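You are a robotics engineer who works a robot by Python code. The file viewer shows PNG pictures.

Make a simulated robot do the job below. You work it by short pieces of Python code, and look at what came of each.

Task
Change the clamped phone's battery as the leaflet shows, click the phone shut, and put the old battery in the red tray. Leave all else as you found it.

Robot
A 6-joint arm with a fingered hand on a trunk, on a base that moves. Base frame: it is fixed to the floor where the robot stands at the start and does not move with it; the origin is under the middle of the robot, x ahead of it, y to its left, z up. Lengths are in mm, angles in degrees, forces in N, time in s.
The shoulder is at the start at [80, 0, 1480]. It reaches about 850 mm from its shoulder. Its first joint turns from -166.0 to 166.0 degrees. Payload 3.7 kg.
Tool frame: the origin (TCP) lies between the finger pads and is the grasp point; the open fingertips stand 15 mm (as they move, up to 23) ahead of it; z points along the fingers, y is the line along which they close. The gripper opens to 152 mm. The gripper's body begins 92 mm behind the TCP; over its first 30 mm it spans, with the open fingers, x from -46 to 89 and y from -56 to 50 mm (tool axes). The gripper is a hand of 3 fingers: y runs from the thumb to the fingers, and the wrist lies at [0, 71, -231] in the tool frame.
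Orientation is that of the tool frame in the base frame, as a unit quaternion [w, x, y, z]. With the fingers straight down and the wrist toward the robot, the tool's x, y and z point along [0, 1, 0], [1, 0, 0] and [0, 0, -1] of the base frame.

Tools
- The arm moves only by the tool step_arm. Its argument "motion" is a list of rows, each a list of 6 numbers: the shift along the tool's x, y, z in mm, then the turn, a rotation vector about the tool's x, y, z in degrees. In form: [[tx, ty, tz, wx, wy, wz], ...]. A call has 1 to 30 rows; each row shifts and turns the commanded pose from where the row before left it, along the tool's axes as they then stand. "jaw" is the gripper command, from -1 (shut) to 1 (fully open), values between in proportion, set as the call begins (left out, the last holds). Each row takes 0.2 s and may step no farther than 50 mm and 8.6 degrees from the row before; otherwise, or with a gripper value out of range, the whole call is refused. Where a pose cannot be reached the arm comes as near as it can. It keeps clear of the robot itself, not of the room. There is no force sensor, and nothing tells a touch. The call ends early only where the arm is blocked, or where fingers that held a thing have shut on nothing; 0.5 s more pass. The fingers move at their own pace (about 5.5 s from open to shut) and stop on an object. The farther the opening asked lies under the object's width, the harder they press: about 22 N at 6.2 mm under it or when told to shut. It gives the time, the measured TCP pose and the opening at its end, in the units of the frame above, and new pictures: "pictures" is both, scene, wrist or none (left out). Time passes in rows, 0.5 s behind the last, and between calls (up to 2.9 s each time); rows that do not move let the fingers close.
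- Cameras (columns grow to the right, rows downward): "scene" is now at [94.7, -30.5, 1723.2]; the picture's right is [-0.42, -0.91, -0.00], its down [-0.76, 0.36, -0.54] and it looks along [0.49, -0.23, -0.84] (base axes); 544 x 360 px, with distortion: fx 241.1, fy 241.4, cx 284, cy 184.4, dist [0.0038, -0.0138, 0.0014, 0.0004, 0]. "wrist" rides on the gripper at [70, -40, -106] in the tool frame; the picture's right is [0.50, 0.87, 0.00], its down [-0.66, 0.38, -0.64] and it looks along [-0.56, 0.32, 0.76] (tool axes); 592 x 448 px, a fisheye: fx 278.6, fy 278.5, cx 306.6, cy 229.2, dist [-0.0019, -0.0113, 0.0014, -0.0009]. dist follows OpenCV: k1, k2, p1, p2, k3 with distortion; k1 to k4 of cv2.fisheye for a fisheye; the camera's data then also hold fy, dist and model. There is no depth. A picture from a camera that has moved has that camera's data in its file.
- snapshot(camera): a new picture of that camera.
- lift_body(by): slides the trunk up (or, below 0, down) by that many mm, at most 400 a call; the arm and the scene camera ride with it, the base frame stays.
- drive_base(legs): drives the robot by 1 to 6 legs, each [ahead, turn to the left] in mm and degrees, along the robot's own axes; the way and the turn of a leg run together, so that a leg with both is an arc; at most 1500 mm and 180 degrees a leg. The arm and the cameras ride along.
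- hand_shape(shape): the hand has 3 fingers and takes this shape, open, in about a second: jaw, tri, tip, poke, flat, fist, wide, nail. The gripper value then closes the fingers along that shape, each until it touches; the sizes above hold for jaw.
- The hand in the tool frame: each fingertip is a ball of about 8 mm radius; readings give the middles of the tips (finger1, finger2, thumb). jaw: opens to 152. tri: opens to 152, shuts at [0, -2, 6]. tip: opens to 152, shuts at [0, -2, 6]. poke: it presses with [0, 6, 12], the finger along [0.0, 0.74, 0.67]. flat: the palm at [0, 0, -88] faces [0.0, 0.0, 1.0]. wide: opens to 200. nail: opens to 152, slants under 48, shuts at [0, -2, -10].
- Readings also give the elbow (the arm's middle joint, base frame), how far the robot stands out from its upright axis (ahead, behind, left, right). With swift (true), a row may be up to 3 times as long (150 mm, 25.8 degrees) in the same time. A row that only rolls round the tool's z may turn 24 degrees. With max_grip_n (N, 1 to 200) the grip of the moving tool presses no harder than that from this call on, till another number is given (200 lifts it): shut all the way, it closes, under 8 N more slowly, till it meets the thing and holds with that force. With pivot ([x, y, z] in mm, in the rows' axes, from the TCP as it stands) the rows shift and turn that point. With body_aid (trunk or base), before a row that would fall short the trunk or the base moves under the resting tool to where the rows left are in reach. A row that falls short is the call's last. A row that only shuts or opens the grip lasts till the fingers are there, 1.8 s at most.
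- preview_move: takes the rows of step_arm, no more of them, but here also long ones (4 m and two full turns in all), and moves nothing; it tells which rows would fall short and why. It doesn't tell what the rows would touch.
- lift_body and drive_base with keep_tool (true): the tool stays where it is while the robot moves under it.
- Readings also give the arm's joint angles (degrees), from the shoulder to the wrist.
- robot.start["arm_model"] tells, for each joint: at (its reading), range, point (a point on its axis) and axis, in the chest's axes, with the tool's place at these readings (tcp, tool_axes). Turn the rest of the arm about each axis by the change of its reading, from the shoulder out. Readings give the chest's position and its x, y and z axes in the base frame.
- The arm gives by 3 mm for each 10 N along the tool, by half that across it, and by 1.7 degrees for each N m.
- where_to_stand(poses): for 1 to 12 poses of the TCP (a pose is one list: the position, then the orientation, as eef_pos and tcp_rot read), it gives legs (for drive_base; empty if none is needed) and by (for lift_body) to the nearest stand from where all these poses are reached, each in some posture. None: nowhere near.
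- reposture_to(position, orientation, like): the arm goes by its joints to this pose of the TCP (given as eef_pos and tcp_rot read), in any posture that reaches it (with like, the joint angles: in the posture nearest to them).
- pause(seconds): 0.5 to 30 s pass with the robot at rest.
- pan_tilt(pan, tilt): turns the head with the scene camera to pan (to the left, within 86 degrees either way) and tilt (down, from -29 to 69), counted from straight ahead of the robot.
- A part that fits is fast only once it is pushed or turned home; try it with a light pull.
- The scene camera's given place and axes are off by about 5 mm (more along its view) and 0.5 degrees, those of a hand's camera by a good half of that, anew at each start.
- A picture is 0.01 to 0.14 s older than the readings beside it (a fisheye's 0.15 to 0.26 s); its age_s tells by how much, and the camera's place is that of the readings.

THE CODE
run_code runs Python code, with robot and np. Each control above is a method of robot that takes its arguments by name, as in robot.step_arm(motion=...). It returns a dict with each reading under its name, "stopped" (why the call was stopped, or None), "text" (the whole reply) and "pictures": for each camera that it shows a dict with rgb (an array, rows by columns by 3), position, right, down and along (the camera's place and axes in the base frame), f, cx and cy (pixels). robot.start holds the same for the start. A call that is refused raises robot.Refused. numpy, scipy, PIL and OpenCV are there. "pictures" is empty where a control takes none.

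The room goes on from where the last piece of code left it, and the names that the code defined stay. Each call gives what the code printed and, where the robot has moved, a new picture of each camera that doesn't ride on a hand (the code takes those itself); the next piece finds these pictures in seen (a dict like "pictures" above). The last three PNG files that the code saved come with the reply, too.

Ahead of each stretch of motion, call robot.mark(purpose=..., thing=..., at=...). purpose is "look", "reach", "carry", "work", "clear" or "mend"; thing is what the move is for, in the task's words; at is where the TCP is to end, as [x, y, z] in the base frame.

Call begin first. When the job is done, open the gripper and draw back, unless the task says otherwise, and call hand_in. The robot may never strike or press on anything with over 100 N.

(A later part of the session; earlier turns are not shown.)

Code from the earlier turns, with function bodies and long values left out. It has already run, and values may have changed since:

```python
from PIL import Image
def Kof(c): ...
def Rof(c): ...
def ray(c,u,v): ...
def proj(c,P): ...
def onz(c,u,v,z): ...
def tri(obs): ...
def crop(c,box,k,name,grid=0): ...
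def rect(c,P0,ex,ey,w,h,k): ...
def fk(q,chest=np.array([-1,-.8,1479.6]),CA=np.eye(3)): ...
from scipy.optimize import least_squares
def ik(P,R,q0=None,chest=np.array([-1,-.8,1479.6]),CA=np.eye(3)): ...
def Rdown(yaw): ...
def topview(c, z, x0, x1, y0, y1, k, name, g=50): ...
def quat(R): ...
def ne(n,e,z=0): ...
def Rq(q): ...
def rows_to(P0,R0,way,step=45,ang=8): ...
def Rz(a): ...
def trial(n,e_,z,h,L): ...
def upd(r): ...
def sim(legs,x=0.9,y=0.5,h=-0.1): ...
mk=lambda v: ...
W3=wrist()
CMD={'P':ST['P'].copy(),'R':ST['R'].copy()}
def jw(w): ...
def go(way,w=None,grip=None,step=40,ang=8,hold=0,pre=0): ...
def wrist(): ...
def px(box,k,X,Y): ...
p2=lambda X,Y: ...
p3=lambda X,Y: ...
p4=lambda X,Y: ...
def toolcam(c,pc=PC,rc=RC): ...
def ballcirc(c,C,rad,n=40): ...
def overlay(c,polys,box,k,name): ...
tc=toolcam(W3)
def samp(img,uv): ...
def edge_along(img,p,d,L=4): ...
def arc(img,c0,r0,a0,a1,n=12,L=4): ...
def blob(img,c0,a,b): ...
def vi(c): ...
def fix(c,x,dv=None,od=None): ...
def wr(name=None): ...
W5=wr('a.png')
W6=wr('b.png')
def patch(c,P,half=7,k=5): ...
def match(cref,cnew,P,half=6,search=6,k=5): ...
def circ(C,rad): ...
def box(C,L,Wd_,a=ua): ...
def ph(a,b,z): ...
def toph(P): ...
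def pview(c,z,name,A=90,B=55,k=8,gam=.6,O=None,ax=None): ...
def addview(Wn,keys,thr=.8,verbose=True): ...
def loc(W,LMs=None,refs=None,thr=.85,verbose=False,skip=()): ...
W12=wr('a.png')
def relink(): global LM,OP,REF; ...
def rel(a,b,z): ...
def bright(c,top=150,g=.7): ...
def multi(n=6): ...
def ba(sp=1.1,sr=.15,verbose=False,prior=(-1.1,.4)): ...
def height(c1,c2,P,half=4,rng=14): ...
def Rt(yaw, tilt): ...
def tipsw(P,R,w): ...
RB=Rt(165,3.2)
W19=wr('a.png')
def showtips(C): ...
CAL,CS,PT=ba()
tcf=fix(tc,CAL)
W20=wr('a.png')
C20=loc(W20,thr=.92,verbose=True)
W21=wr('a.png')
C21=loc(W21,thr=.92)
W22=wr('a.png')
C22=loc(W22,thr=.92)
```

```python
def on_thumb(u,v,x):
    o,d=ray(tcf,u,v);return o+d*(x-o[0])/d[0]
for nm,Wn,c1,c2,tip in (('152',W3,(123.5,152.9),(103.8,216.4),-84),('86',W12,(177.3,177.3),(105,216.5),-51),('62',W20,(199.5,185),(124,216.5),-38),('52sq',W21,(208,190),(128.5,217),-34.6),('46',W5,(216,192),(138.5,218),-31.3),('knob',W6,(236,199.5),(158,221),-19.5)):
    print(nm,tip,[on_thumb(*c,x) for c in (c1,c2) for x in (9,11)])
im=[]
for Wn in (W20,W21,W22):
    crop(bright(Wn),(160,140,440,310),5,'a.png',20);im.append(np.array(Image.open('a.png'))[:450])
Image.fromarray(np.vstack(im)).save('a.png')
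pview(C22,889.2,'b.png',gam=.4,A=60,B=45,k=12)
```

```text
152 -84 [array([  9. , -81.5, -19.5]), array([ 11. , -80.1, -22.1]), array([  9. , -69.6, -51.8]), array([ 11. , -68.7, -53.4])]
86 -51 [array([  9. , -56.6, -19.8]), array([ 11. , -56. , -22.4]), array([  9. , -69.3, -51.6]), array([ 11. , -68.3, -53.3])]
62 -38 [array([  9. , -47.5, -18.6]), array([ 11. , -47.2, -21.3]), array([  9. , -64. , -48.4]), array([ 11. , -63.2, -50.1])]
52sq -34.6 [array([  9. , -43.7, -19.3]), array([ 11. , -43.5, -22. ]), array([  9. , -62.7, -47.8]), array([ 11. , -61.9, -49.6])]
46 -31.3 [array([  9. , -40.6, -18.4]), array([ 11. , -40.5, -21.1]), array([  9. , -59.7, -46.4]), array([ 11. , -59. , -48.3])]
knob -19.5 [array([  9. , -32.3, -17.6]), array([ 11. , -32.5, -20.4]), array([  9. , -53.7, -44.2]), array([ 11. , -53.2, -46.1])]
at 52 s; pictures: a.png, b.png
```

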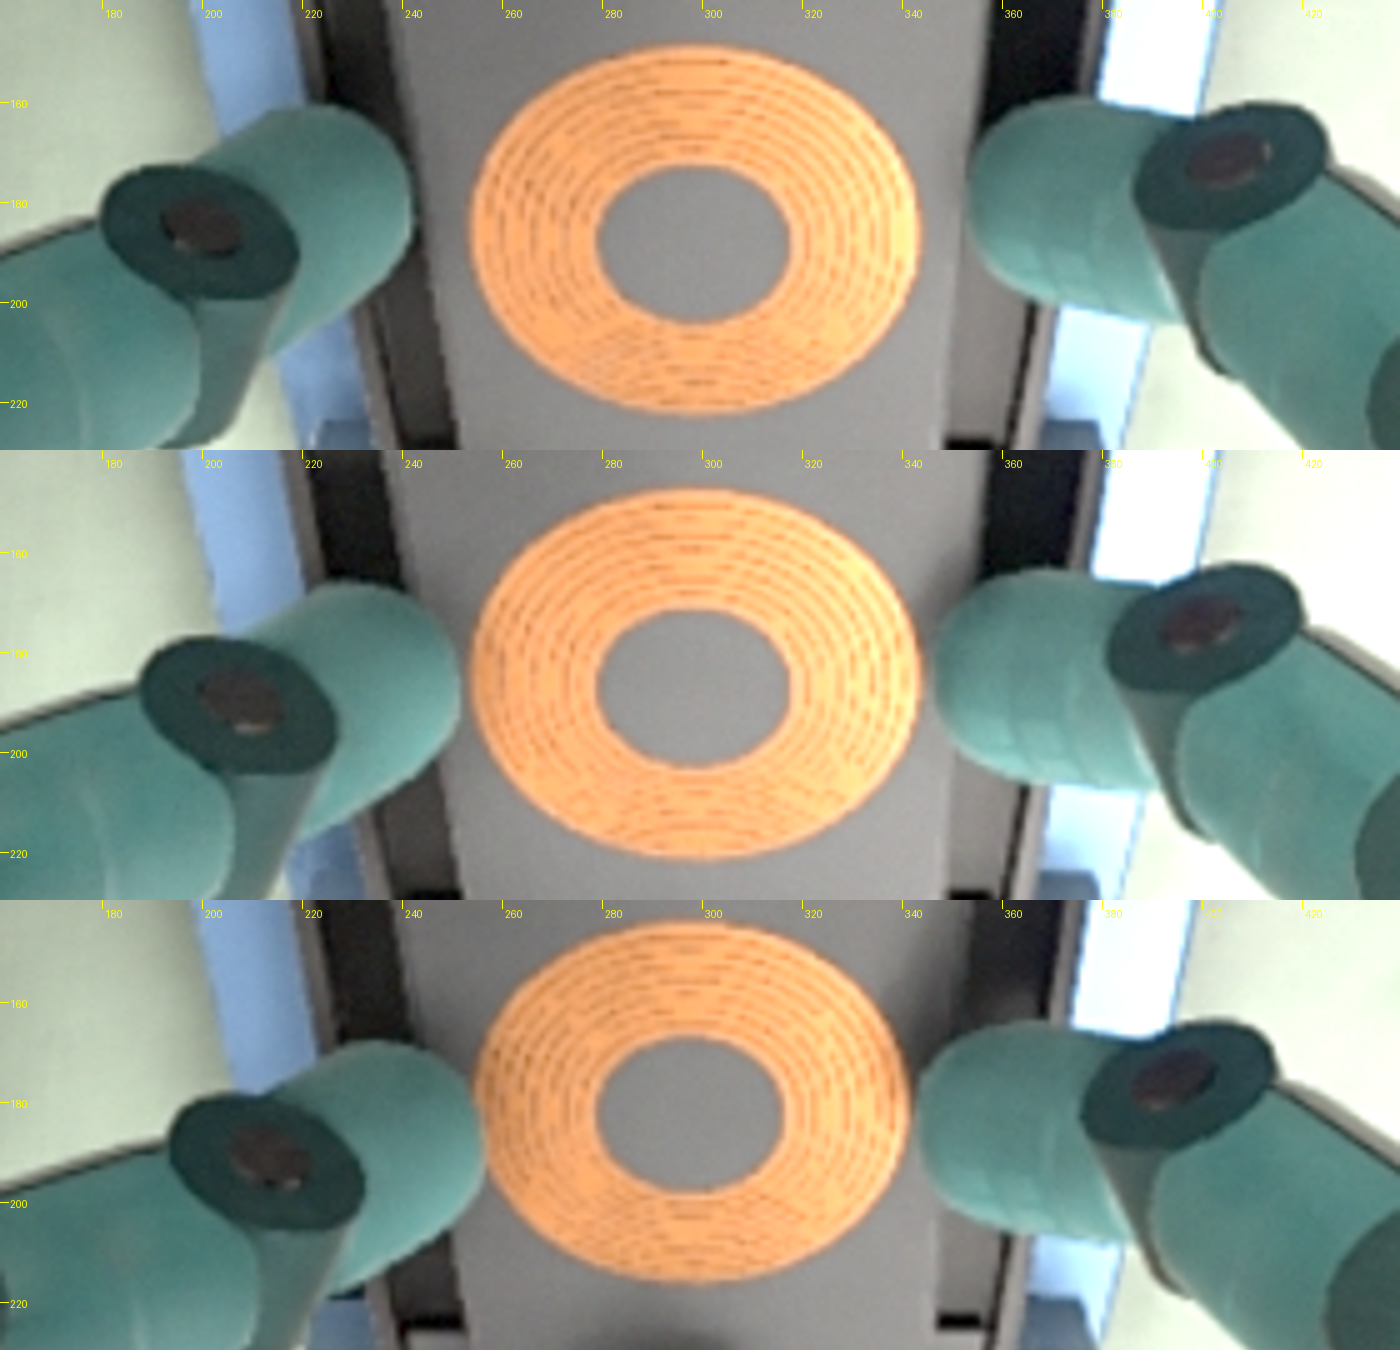

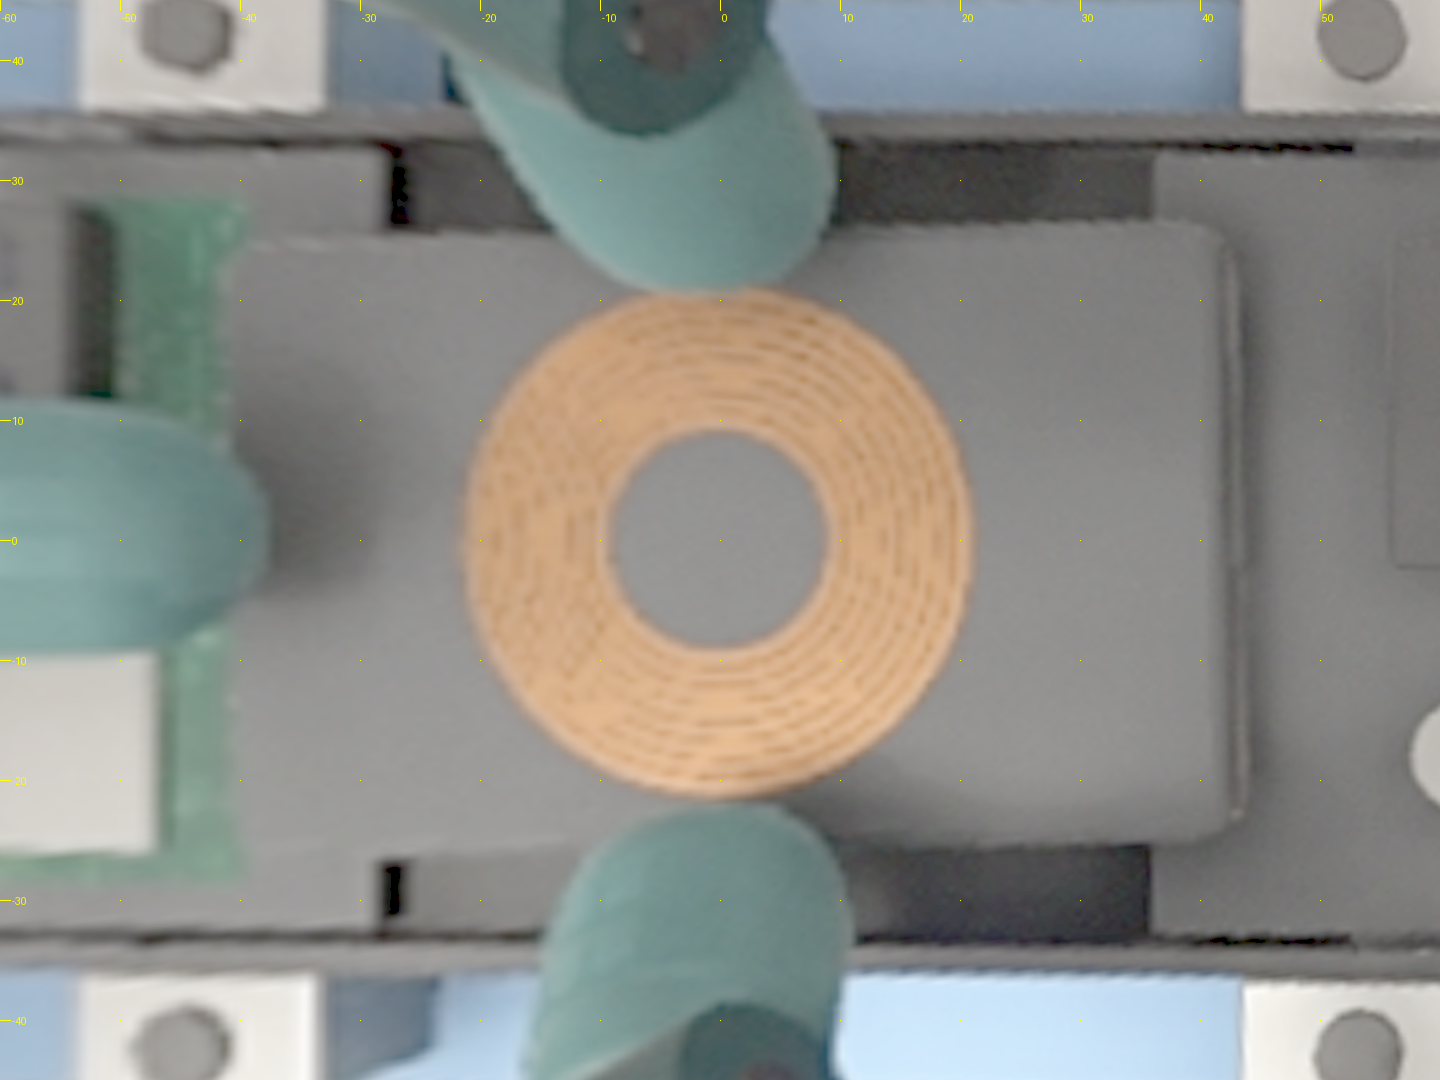

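```python
RB=Rt(165.5,2.0)
robot.mark(purpose='mend',thing="light grip on the coil plate",at=list(map(float,ph(-11,0,897))))
go([(rel(2,0,0),RB),(rel(2,0,-8),RB,2.7)],w=64,pre=1)
W23=wr();C23=loc(W23,thr=.92);showtips(C23);pview(C23,889.2,'a.png',gam=.5)
go([],w=0,grip=4,hold=1)
W24=wr();C24=loc(W24,thr=.92);showtips(C24);pview(C24,889.2,'b.png',gam=.5)
```

```text
t 53.7 P [ 618.4 -189.4  898. ] yaw 165.3 tilt [-0.4  2.3] w 63.2 q [20.5, -7.5, 0.0, 124.5, -28.5, -89.3, -134.2] chest [319.5, -393.5, 1386.1] stop None
   err [-0.9  0.5  2.5] [ 0.3 -0.1 -0.2] tips [[34.9, 19.2, 6.2], [-34.0, 19.6, 6.5], [0.0, -39.6, 5.8]]
    ["joints allow a turn about the tool's z of: [40.0, -30.0]"]
   cam-derived TCP [ 620.2 -189.7  898.7] yaw 165.57 tilt [-0.6  2.3]
   loc n 8 dv [-0.58 -0.08 -0.43 -0.12  0.08 -0.16] res 0.72 TCP(ph) [-10.65   0.52 898.12] yaw 165.41 tilt(a,b) [-2.26 -0.09] true-cmd [0.12 0.4  2.62]
   tips(ph) [array([  9.9, -33.4, 891.2]), array([-50.1,   0.3, 893.2]), array([  8.7,  34.9, 891.5])]
t 55.0 P [ 619.6 -188.3  900.2] yaw 165.4 tilt [-0.5  2.2] w 53.6 q [20.4, -7.3, 0.0, 124.3, -28.6, -89.5, -134.3] chest [320.1, -392.9, 1385.9] stop None
   err [0.3 1.6 4.7] [ 0.3  0.  -0.1] tips [[31.8, 18.9, 4.8], [-29.3, 17.0, 5.3], [0.1, -33.2, 6.1]]
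    ["joints allow a turn about the tool's z of: [40.0, -30.0]"]
   cam-derived TCP [ 620.  -189.4  898.1] yaw 165.51 tilt [-0.6  2. ]
   loc n 8 dv [ 0.08 -0.02 -0.58 -0.15  0.05 -0.12] res 0.65 TCP(ph) [-10.81   1.14 897.33] yaw 165.39 tilt(a,b) [-1.96 -0.18] true-cmd [-0.03  1.01  1.83]
   tips(ph) [array([  7.3, -31. , 892. ]), array([-44.8,   0.8, 893.2]), array([  5.5,  29.9, 890.6])]
at 55 s; pictures: scene, a.png, b.png
```

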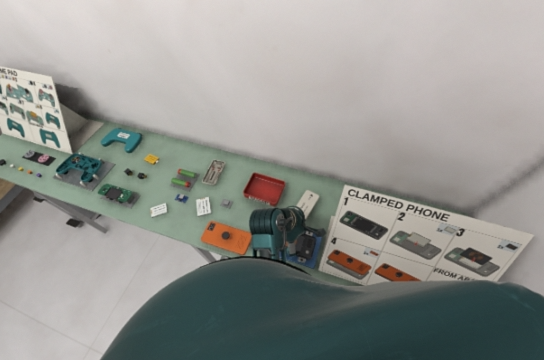

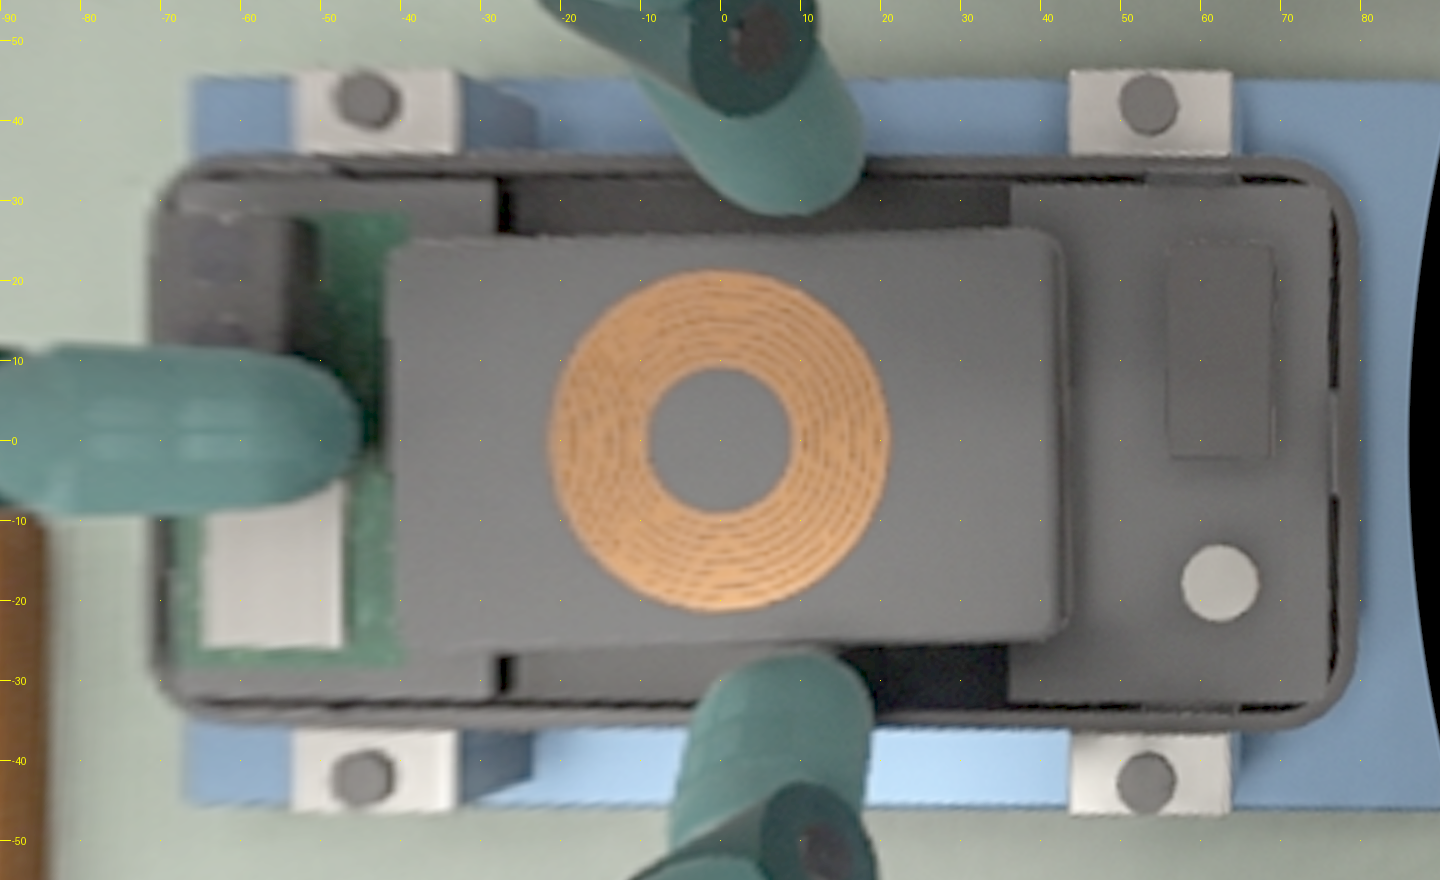

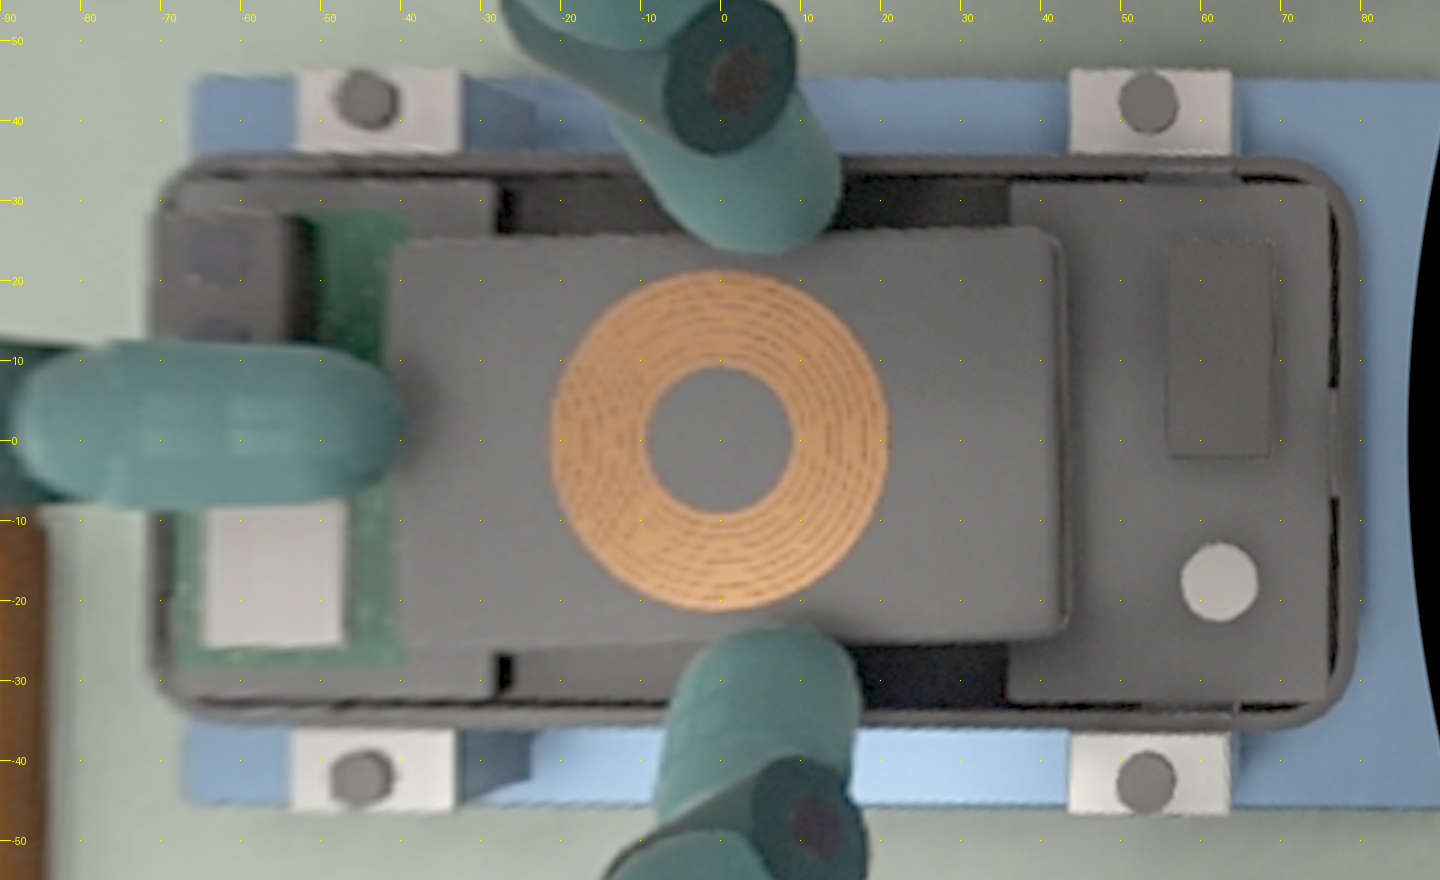

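```python
robot.mark(purpose='carry',thing="the coil plate, out of the phone",at=list(map(float,rel(0,0,16))))
r=go([(rel(0,0,16),RB,8)])
W25=wr('a.png');C25=loc(W25,thr=.92);showtips(C25);pview(C25,889.2+C25['P'][2]-C24['P'][2],'b.png',gam=.5)
```

```text
t 56.1 P [ 618.4 -189.8  911.5] yaw 165.4 tilt [-0.6  2. ] w 36.2 q [20.5, -6.5, 0.0, 126.6, -28.5, -92.5, -135.9] chest [320.5, -392.9, 1385.9] stop stopped in row 2: the held thing left the tool; the commanded pose is now the measured one
   err [-0.9  0.1  0. ] [ 0.   0.1 -0.1] tips [[25.6, 14.1, 6.2], [-21.9, 12.2, 6.6], [0.8, -24.9, 6.1]]
    ["joints allow a turn about the tool's z of: [40.0, -30.0]", 'stopped in row 2: the held thing left the tool; the commanded pose is now the measured one']
   cam-derived TCP [ 618.8 -190.1  911.8] yaw 165.48 tilt [-1.  2.]
   loc n 7 dv [ 0.25 -0.06 -1.11 -0.04  0.01 -0.1 ] res 0.37 TCP(ph) [-10.56  -0.05 910.69] yaw 165.39 tilt(a,b) [-2.15 -0.45] true-cmd [ 0.21 -0.18 -0.81]
   tips(ph) [array([  4.5, -25. , 904.1]), array([-35.9,   0.1, 905. ]), array([  2.2,  21.1, 903.9])]
at 57 s; pictures: scene, a.png, b.png
```

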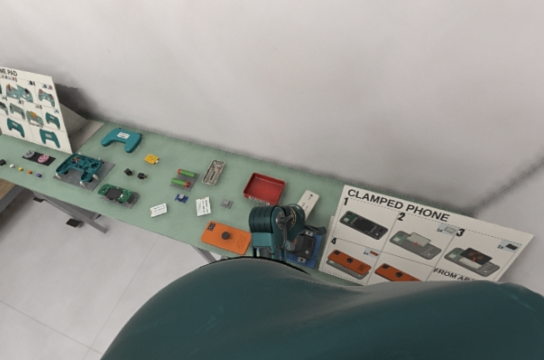

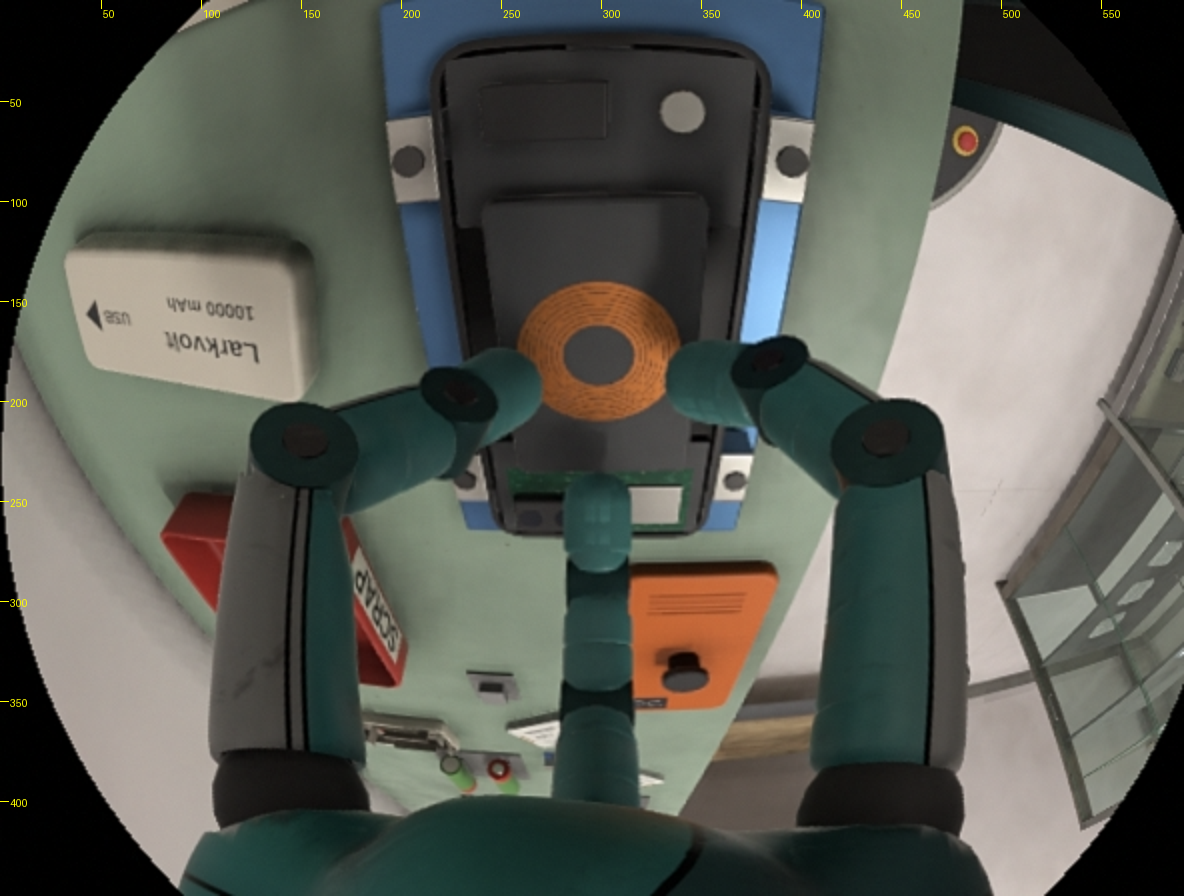

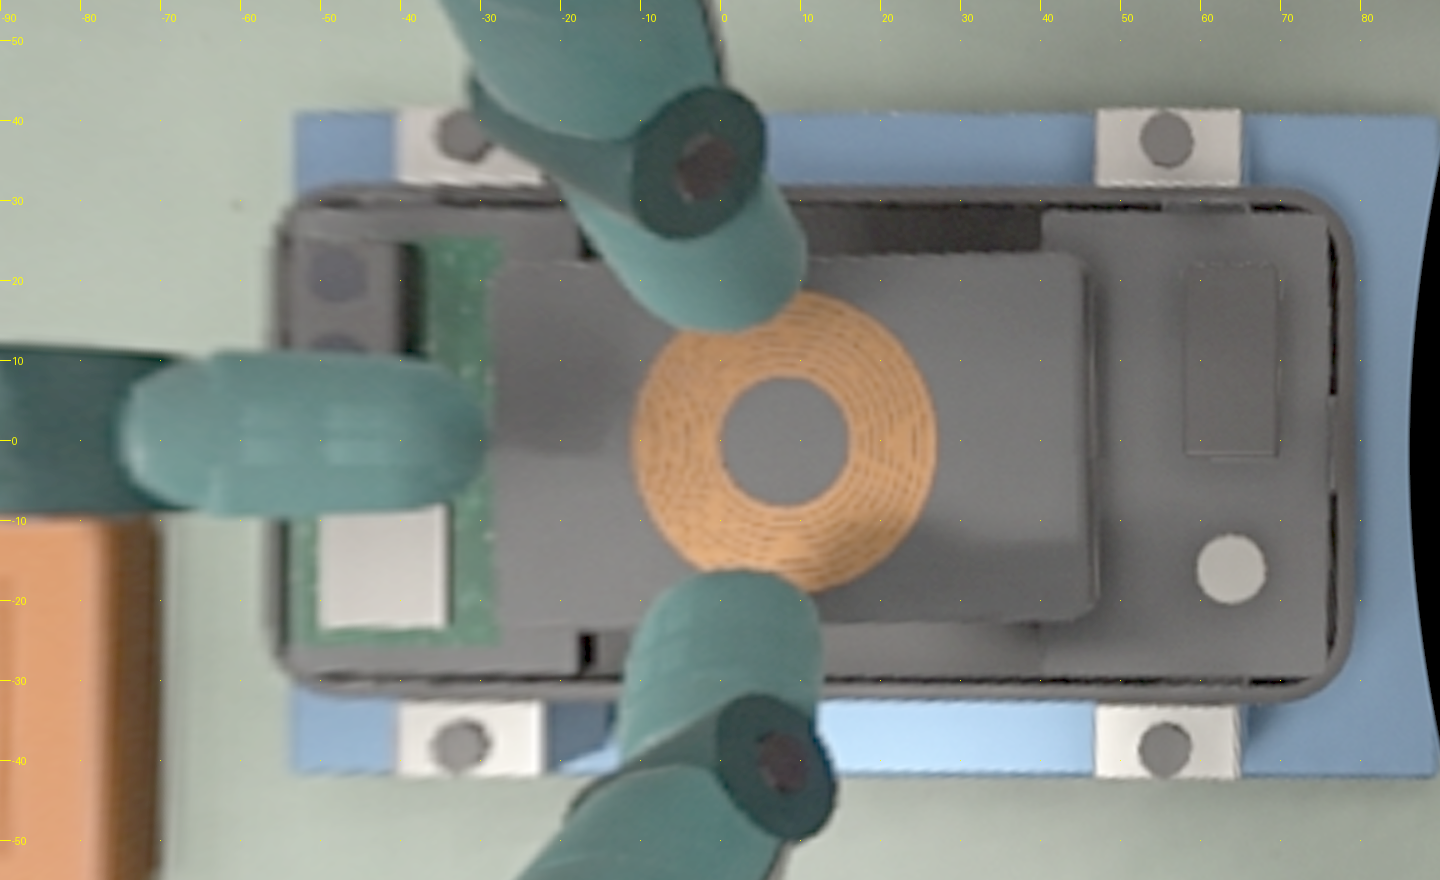

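```python
CMD['P']=C25['P'].copy()
W26=multi()
crop(bright(W26),(200,150,400,300),8,'a.png',10)
# silhouette radius of the tips
for nm,Wn,c0,a0,a1,tip in (('thumb62',W20,(223,179),-110,60,[0,-38.5,6]),('f1 62',W20,(372,178),110,280,[33.4,19.3,6]),('thumb86',W12,(198,171),-110,50,[0,-51,6]),('f1 86',W12,(396,169),110,280,[44.2,25.5,6])):
    pts=arc(Wn['rgb'],c0,19,a0,a1,24,3);D=np.array([ray(tcf,*p_)[1] for p_ in pts])
    s=least_squares(lambda x:np.linalg.norm(np.cross(D,ray(tcf,x[0],x[1])[1]),axis=1)*278-x[2],[*c0,19],loss='soft_l1',f_scale=.3)
    dist=np.linalg.norm(np.array(tip)-tcf['position']);print(nm,s.x,'r mm %.2f'%(s.x[2]/278*dist),'pred',proj(tcf,tip)[0],'rms',s.fun.std().round(2))
```

```text
thumb62 [221.6 181.1  20.3] r mm 9.69 pred [227.3 180. ] rms 0.2
f1 62 [372.1 179.3  20. ] r mm 9.44 pred [370.4 179.5] rms 0.63
thumb86 [197.8 171.4  20.1] r mm 9.63 pred [203.5 169.4] rms 0.33
f1 86 [396.5 169.6  20.2] r mm 9.53 pred [394.4 168.6] rms 0.72
at 57 s; pictures: a.png
```

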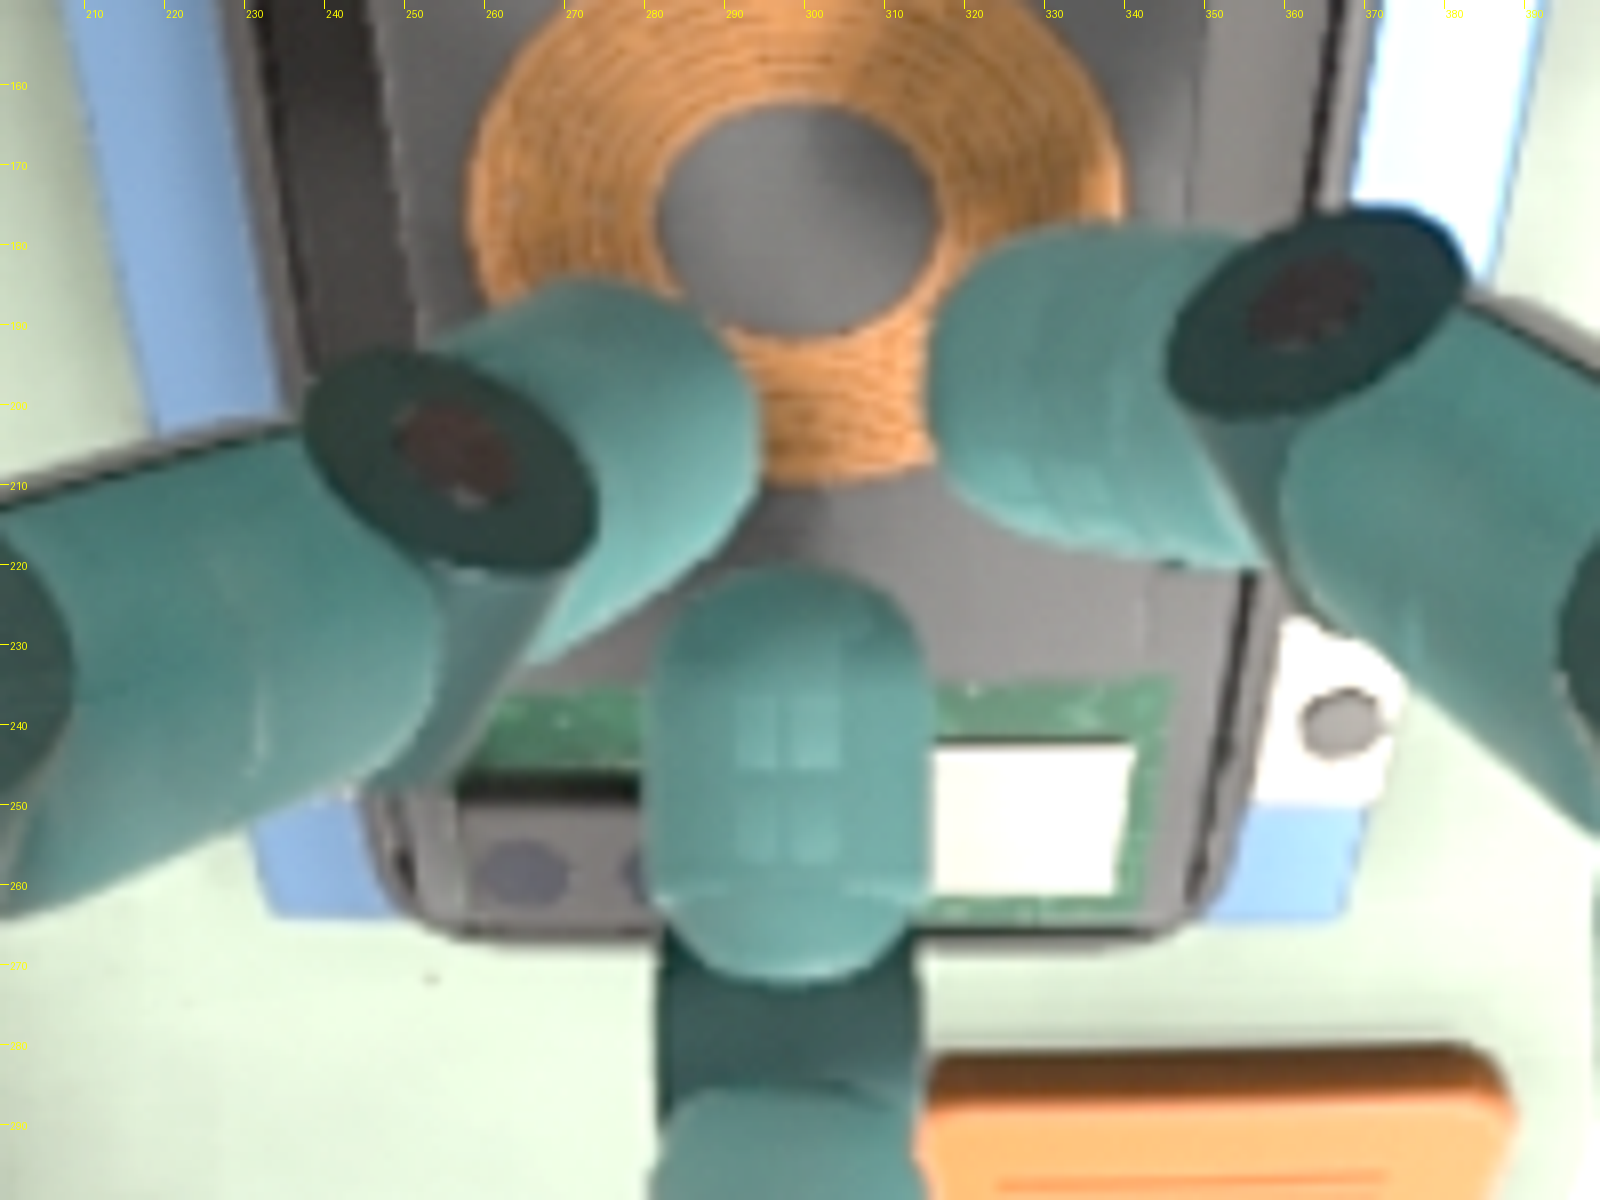

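```python
robot.mark(purpose='mend',thing="nail grip on the coil plate",at=list(map(float,ph(-11,0,890))))
go([(rel(0,0,10),RB,10)],w=30)
r=upd(robot.hand_shape(shape='nail'));print(r['fingertips'])
go([],w=64,grip=200,hold=2)
W27=multi();crop(bright(W27,200),(60,100,540,400),3,'a.png',20)
W27=wr();C27=loc(W27,thr=.92);showtips(C27);pview(C27,889.2,'b.png',gam=.5)
```

```text
t 57.7 P [ 619.4 -189.6  921.4] yaw 165.4 tilt [-0.6  2. ] w 28.1 q [20.5, -5.8, 0.0, 128.3, -28.6, -94.5, -137.0] chest [320.5, -392.9, 1385.9] stop None
   err [0.3 0.6 0.7] [ 0.   0.1 -0.1] tips [[18.7, 10.5, 6.3], [-19.7, 10.6, 5.3], [0.1, -23.2, 6.0]]
    ["joints allow a turn about the tool's z of: [30.0, -30.0]"]
t 58.6 P [ 619.3 -189.6  921.6] yaw 165.4 tilt [-0.6  2. ] w 141.4 q [20.5, -5.8, 0.0, 128.3, -28.6, -94.5, -137.0] chest [320.5, -393.0, 1385.9] stop None
[[72.1, 41.5, 6.6], [-72.3, 41.3, 6.9], [-0.2, -84.9, 6.5]]
t 61.1 P [ 619.3 -189.6  921.5] yaw 165.4 tilt [-0.6  2. ] w 63.0 q [20.5, -5.8, 0.0, 128.3, -28.6, -94.5, -137.0] chest [320.5, -393.0, 1385.9] stop None
   err [0.2 0.6 0.8] [ 0.   0.1 -0.1] tips [[32.4, 19.0, -0.3], [-31.7, 17.5, 0.2], [0.0, -39.5, 1.0]]
    ["joints allow a turn about the tool's z of: [30.0, -30.0]"]
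   cam-derived TCP [ 619.8 -190.1  921.3] yaw 165.44 tilt [-0.9  1.9]
   loc n 10 dv [-0.64 -0.16 -0.73 -0.02  0.05 -0.01] res 0.44 TCP(ph) [-10.48  -0.11 920.59] yaw 165.43 tilt(a,b) [-2.1  -0.46] true-cmd [ 0.08 -0.06 -0.1 ]
   tips(ph) [array([  8.3, -32.6, 920.5]), array([-46.7,   0.3, 921.7]), array([  9. ,  34.2, 918.6])]
at 61 s; pictures: scene, a.png, b.png
```

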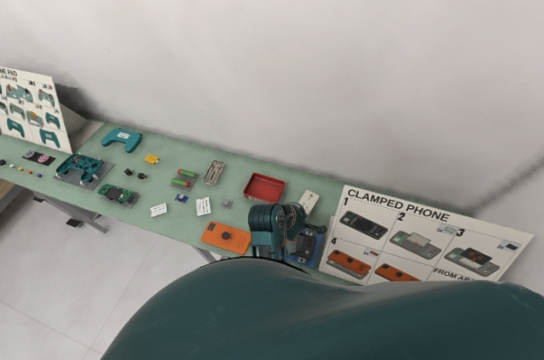

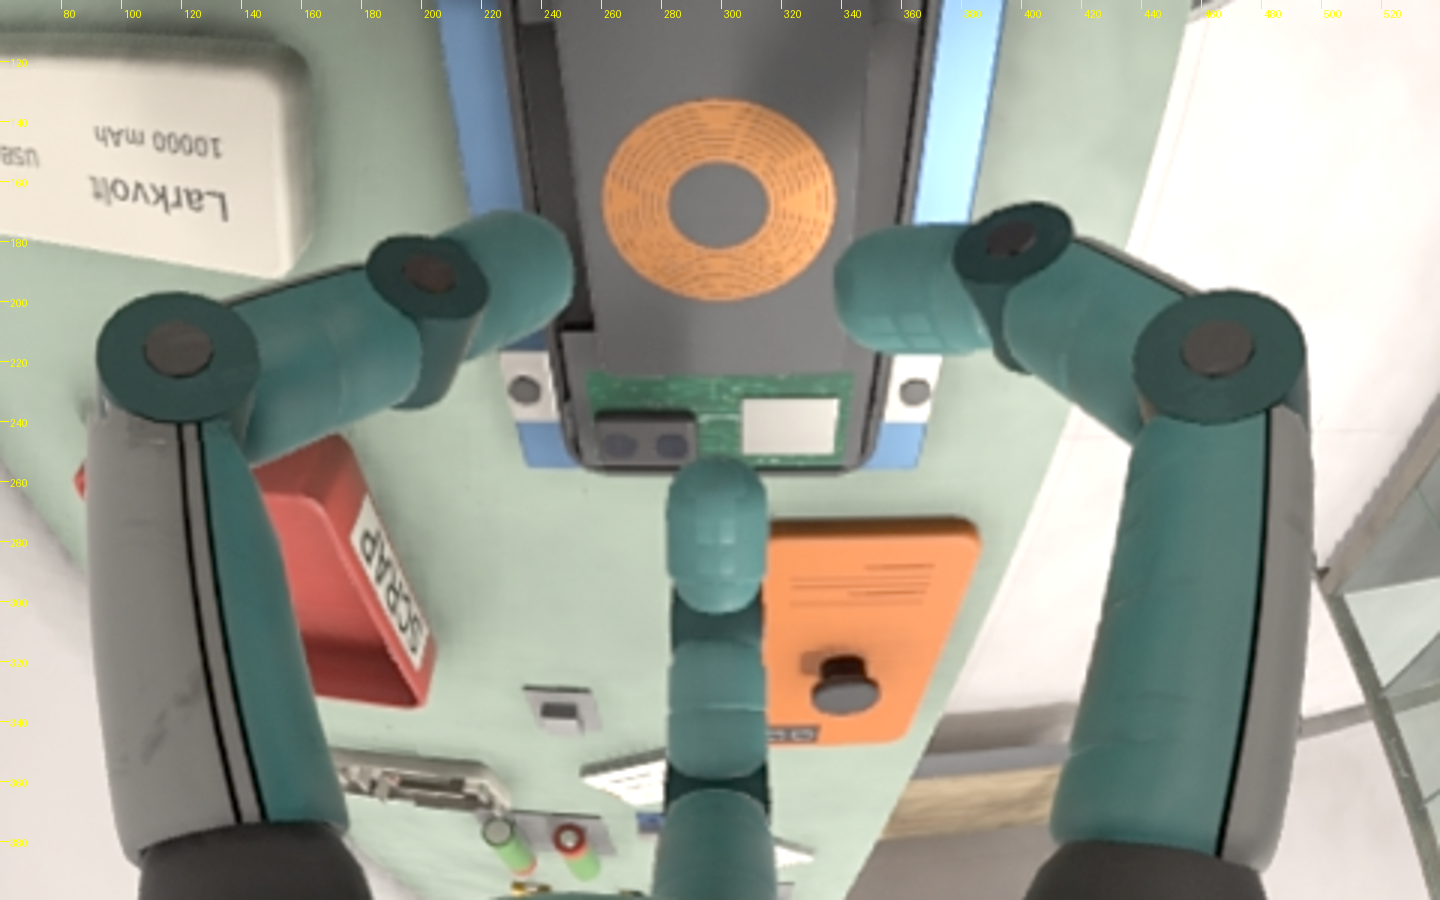

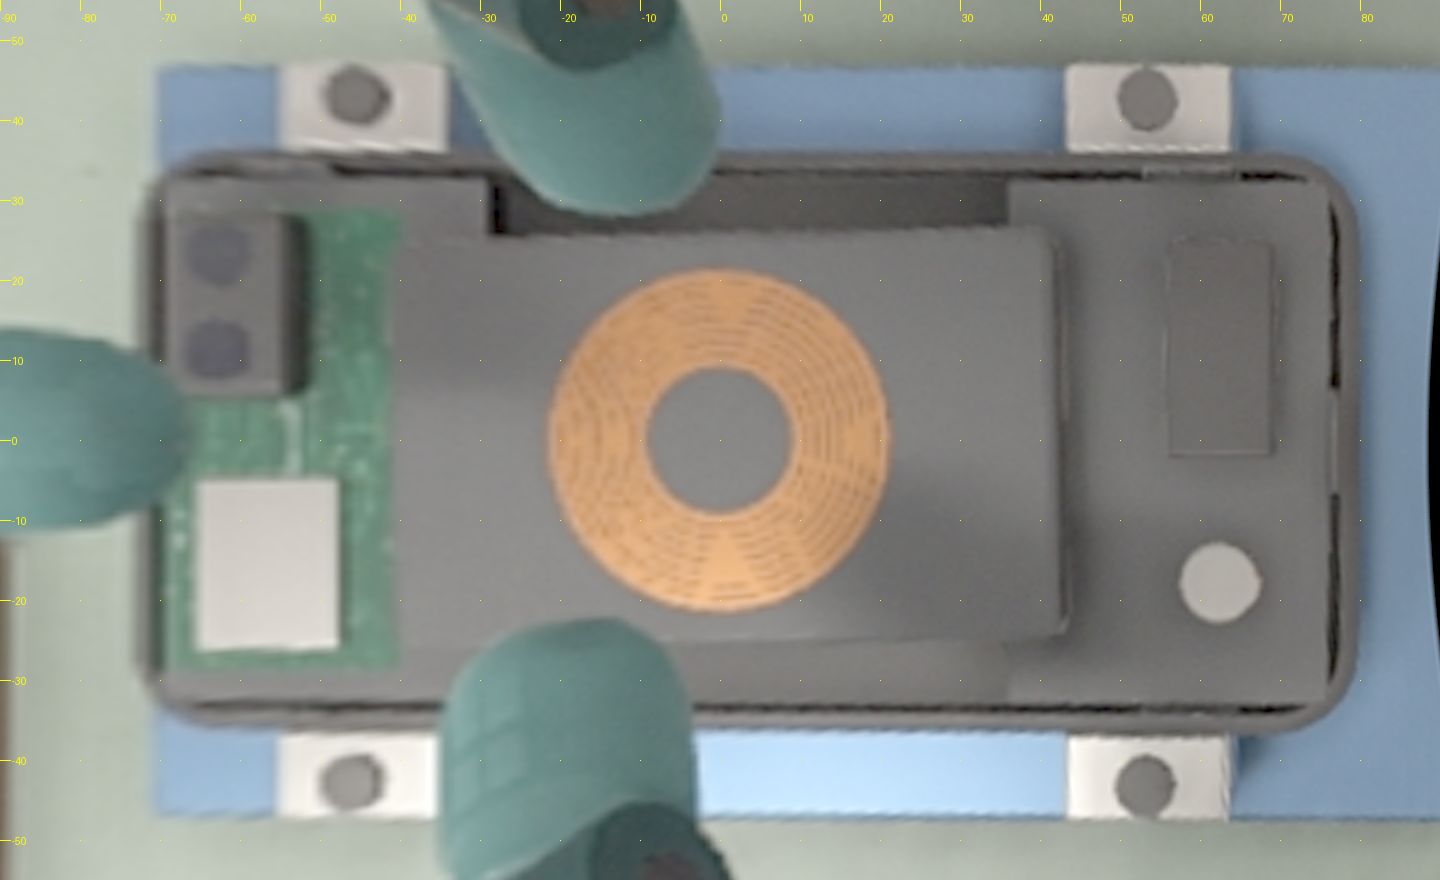

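```python
r=upd(robot.pause(seconds=.5));print(r['fingertips'])
W28=multi();showtips(C27)
c1=blob(W28['rgb'],(203,189.5),8,5.5)[0];c2=blob(W28['rgb'],(119.5,215.5),11.5,9)[0]
print(c1,c2,on_thumb(*c1,10),on_thumb(*c2,10))
overlay(bright(W28,200),[ballcirc(tcf,t,8) for t in r['fingertips']],(170,150,430,310),6,'a.png')
```

```text
t 61.6 P [ 619.3 -189.6  921.5] yaw 165.4 tilt [-0.6  2. ] w 62.9 q [20.5, -5.8, 0.0, 128.3, -28.6, -94.5, -137.0] chest [320.5, -393.0, 1385.9] stop None
[[33.8, 19.7, 1.0], [-34.1, 21.3, 0.8], [-0.7, -39.4, 0.4]]
   tips(ph) [array([  9.1, -33.9, 919.1]), array([-50.7,  -1.8, 921.3]), array([  8.3,  34.5, 919.2])]
[202.8 189.4] [119.4 215.8] [ 10.  -45.4 -21.6] [ 10.  -65.  -49.8]
at 62 s; pictures: scene, a.png
```

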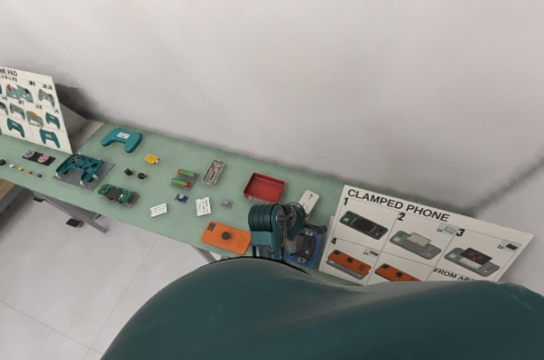

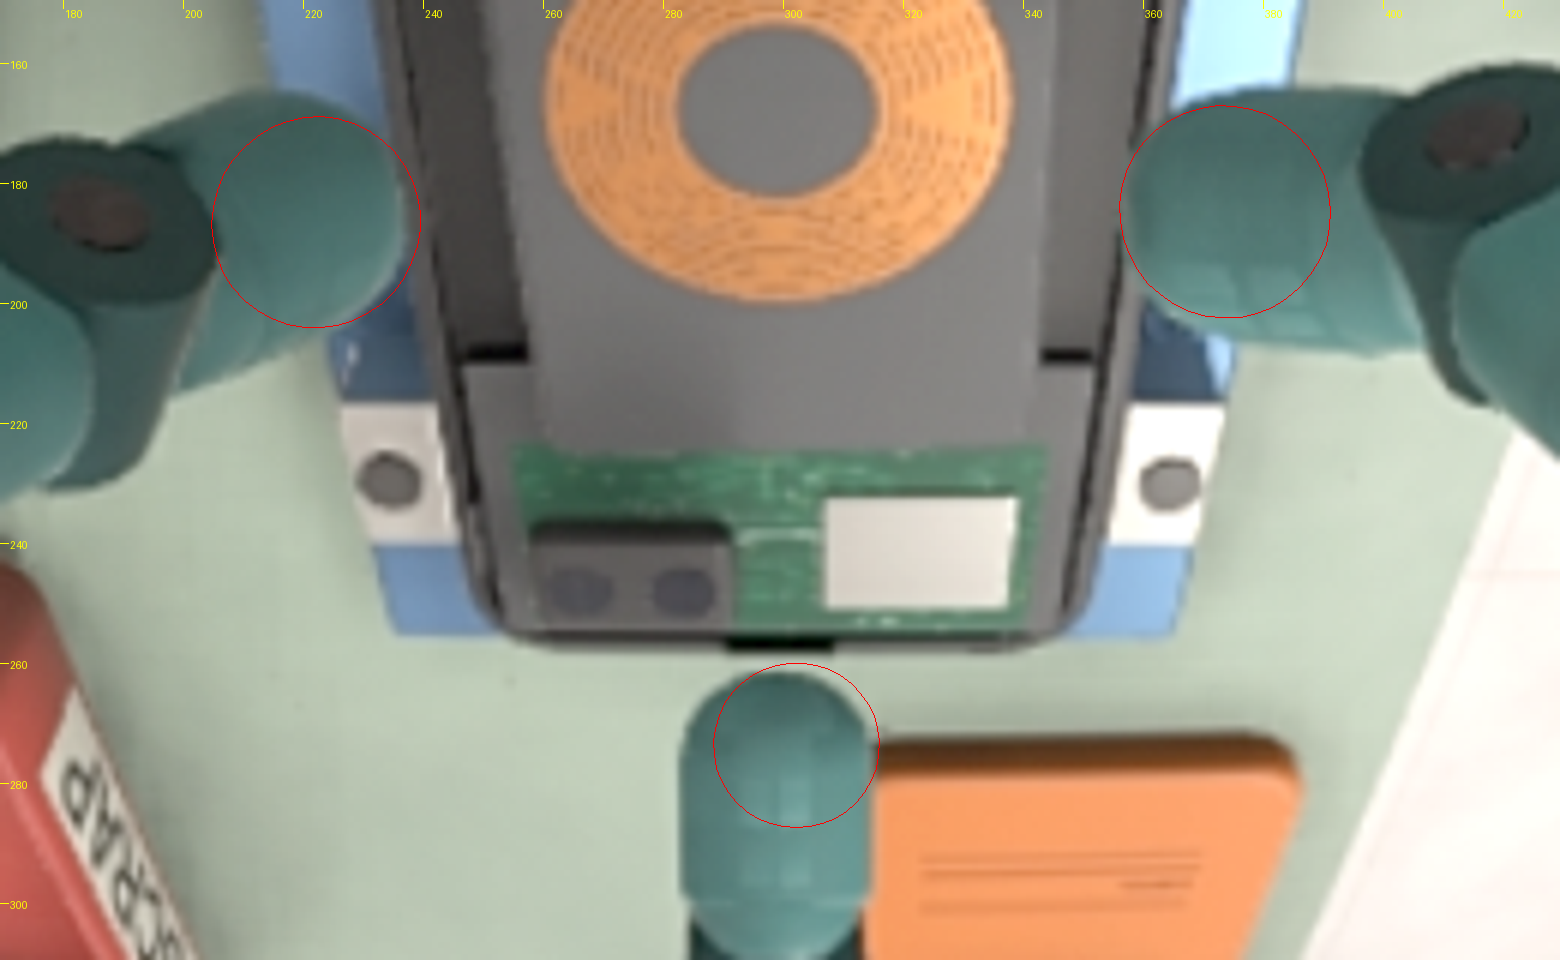

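```python
go([(rel(0,0,-20),RB,10),(rel(0,0,-30),RB,3.4)])
W29=wr();C29=loc(W29,thr=.92);showtips(C29);pview(C29,889.2,'a.png',gam=.5)
```

```text
t 62.8 P [ 618.8 -190.   892.8] yaw 165.4 tilt [-0.7  2.1] w 62.9 q [20.5, -7.7, 0.0, 123.6, -28.6, -88.6, -133.8] chest [320.2, -393.2, 1386.0] stop None
   err [-0.3  0.2  2.1] [ 0.1  0.2 -0.1] tips [[33.8, 19.7, 1.0], [-34.1, 21.3, 0.8], [-0.7, -39.4, 0.4]]
    ["joints allow a turn about the tool's z of: [40.0, -30.0]"]
   cam-derived TCP [ 618.7 -190.3  893.5] yaw 165.51 tilt [-0.8  2. ]
   loc n 7 dv [-0.11 -0.13  1.08 -0.09  0.12 -0.13] res 0.68 TCP(ph) [-10.34  -0.69 894.46] yaw 165.38 tilt(a,b) [-2.07 -0.41] true-cmd [ 0.22 -0.64  3.77]
   tips(ph) [array([  9.3, -34.5, 893. ]), array([-50.5,  -2.3, 895.1]), array([  8.5,  33.9, 893.1])]
at 63 s; pictures: scene, a.png
```

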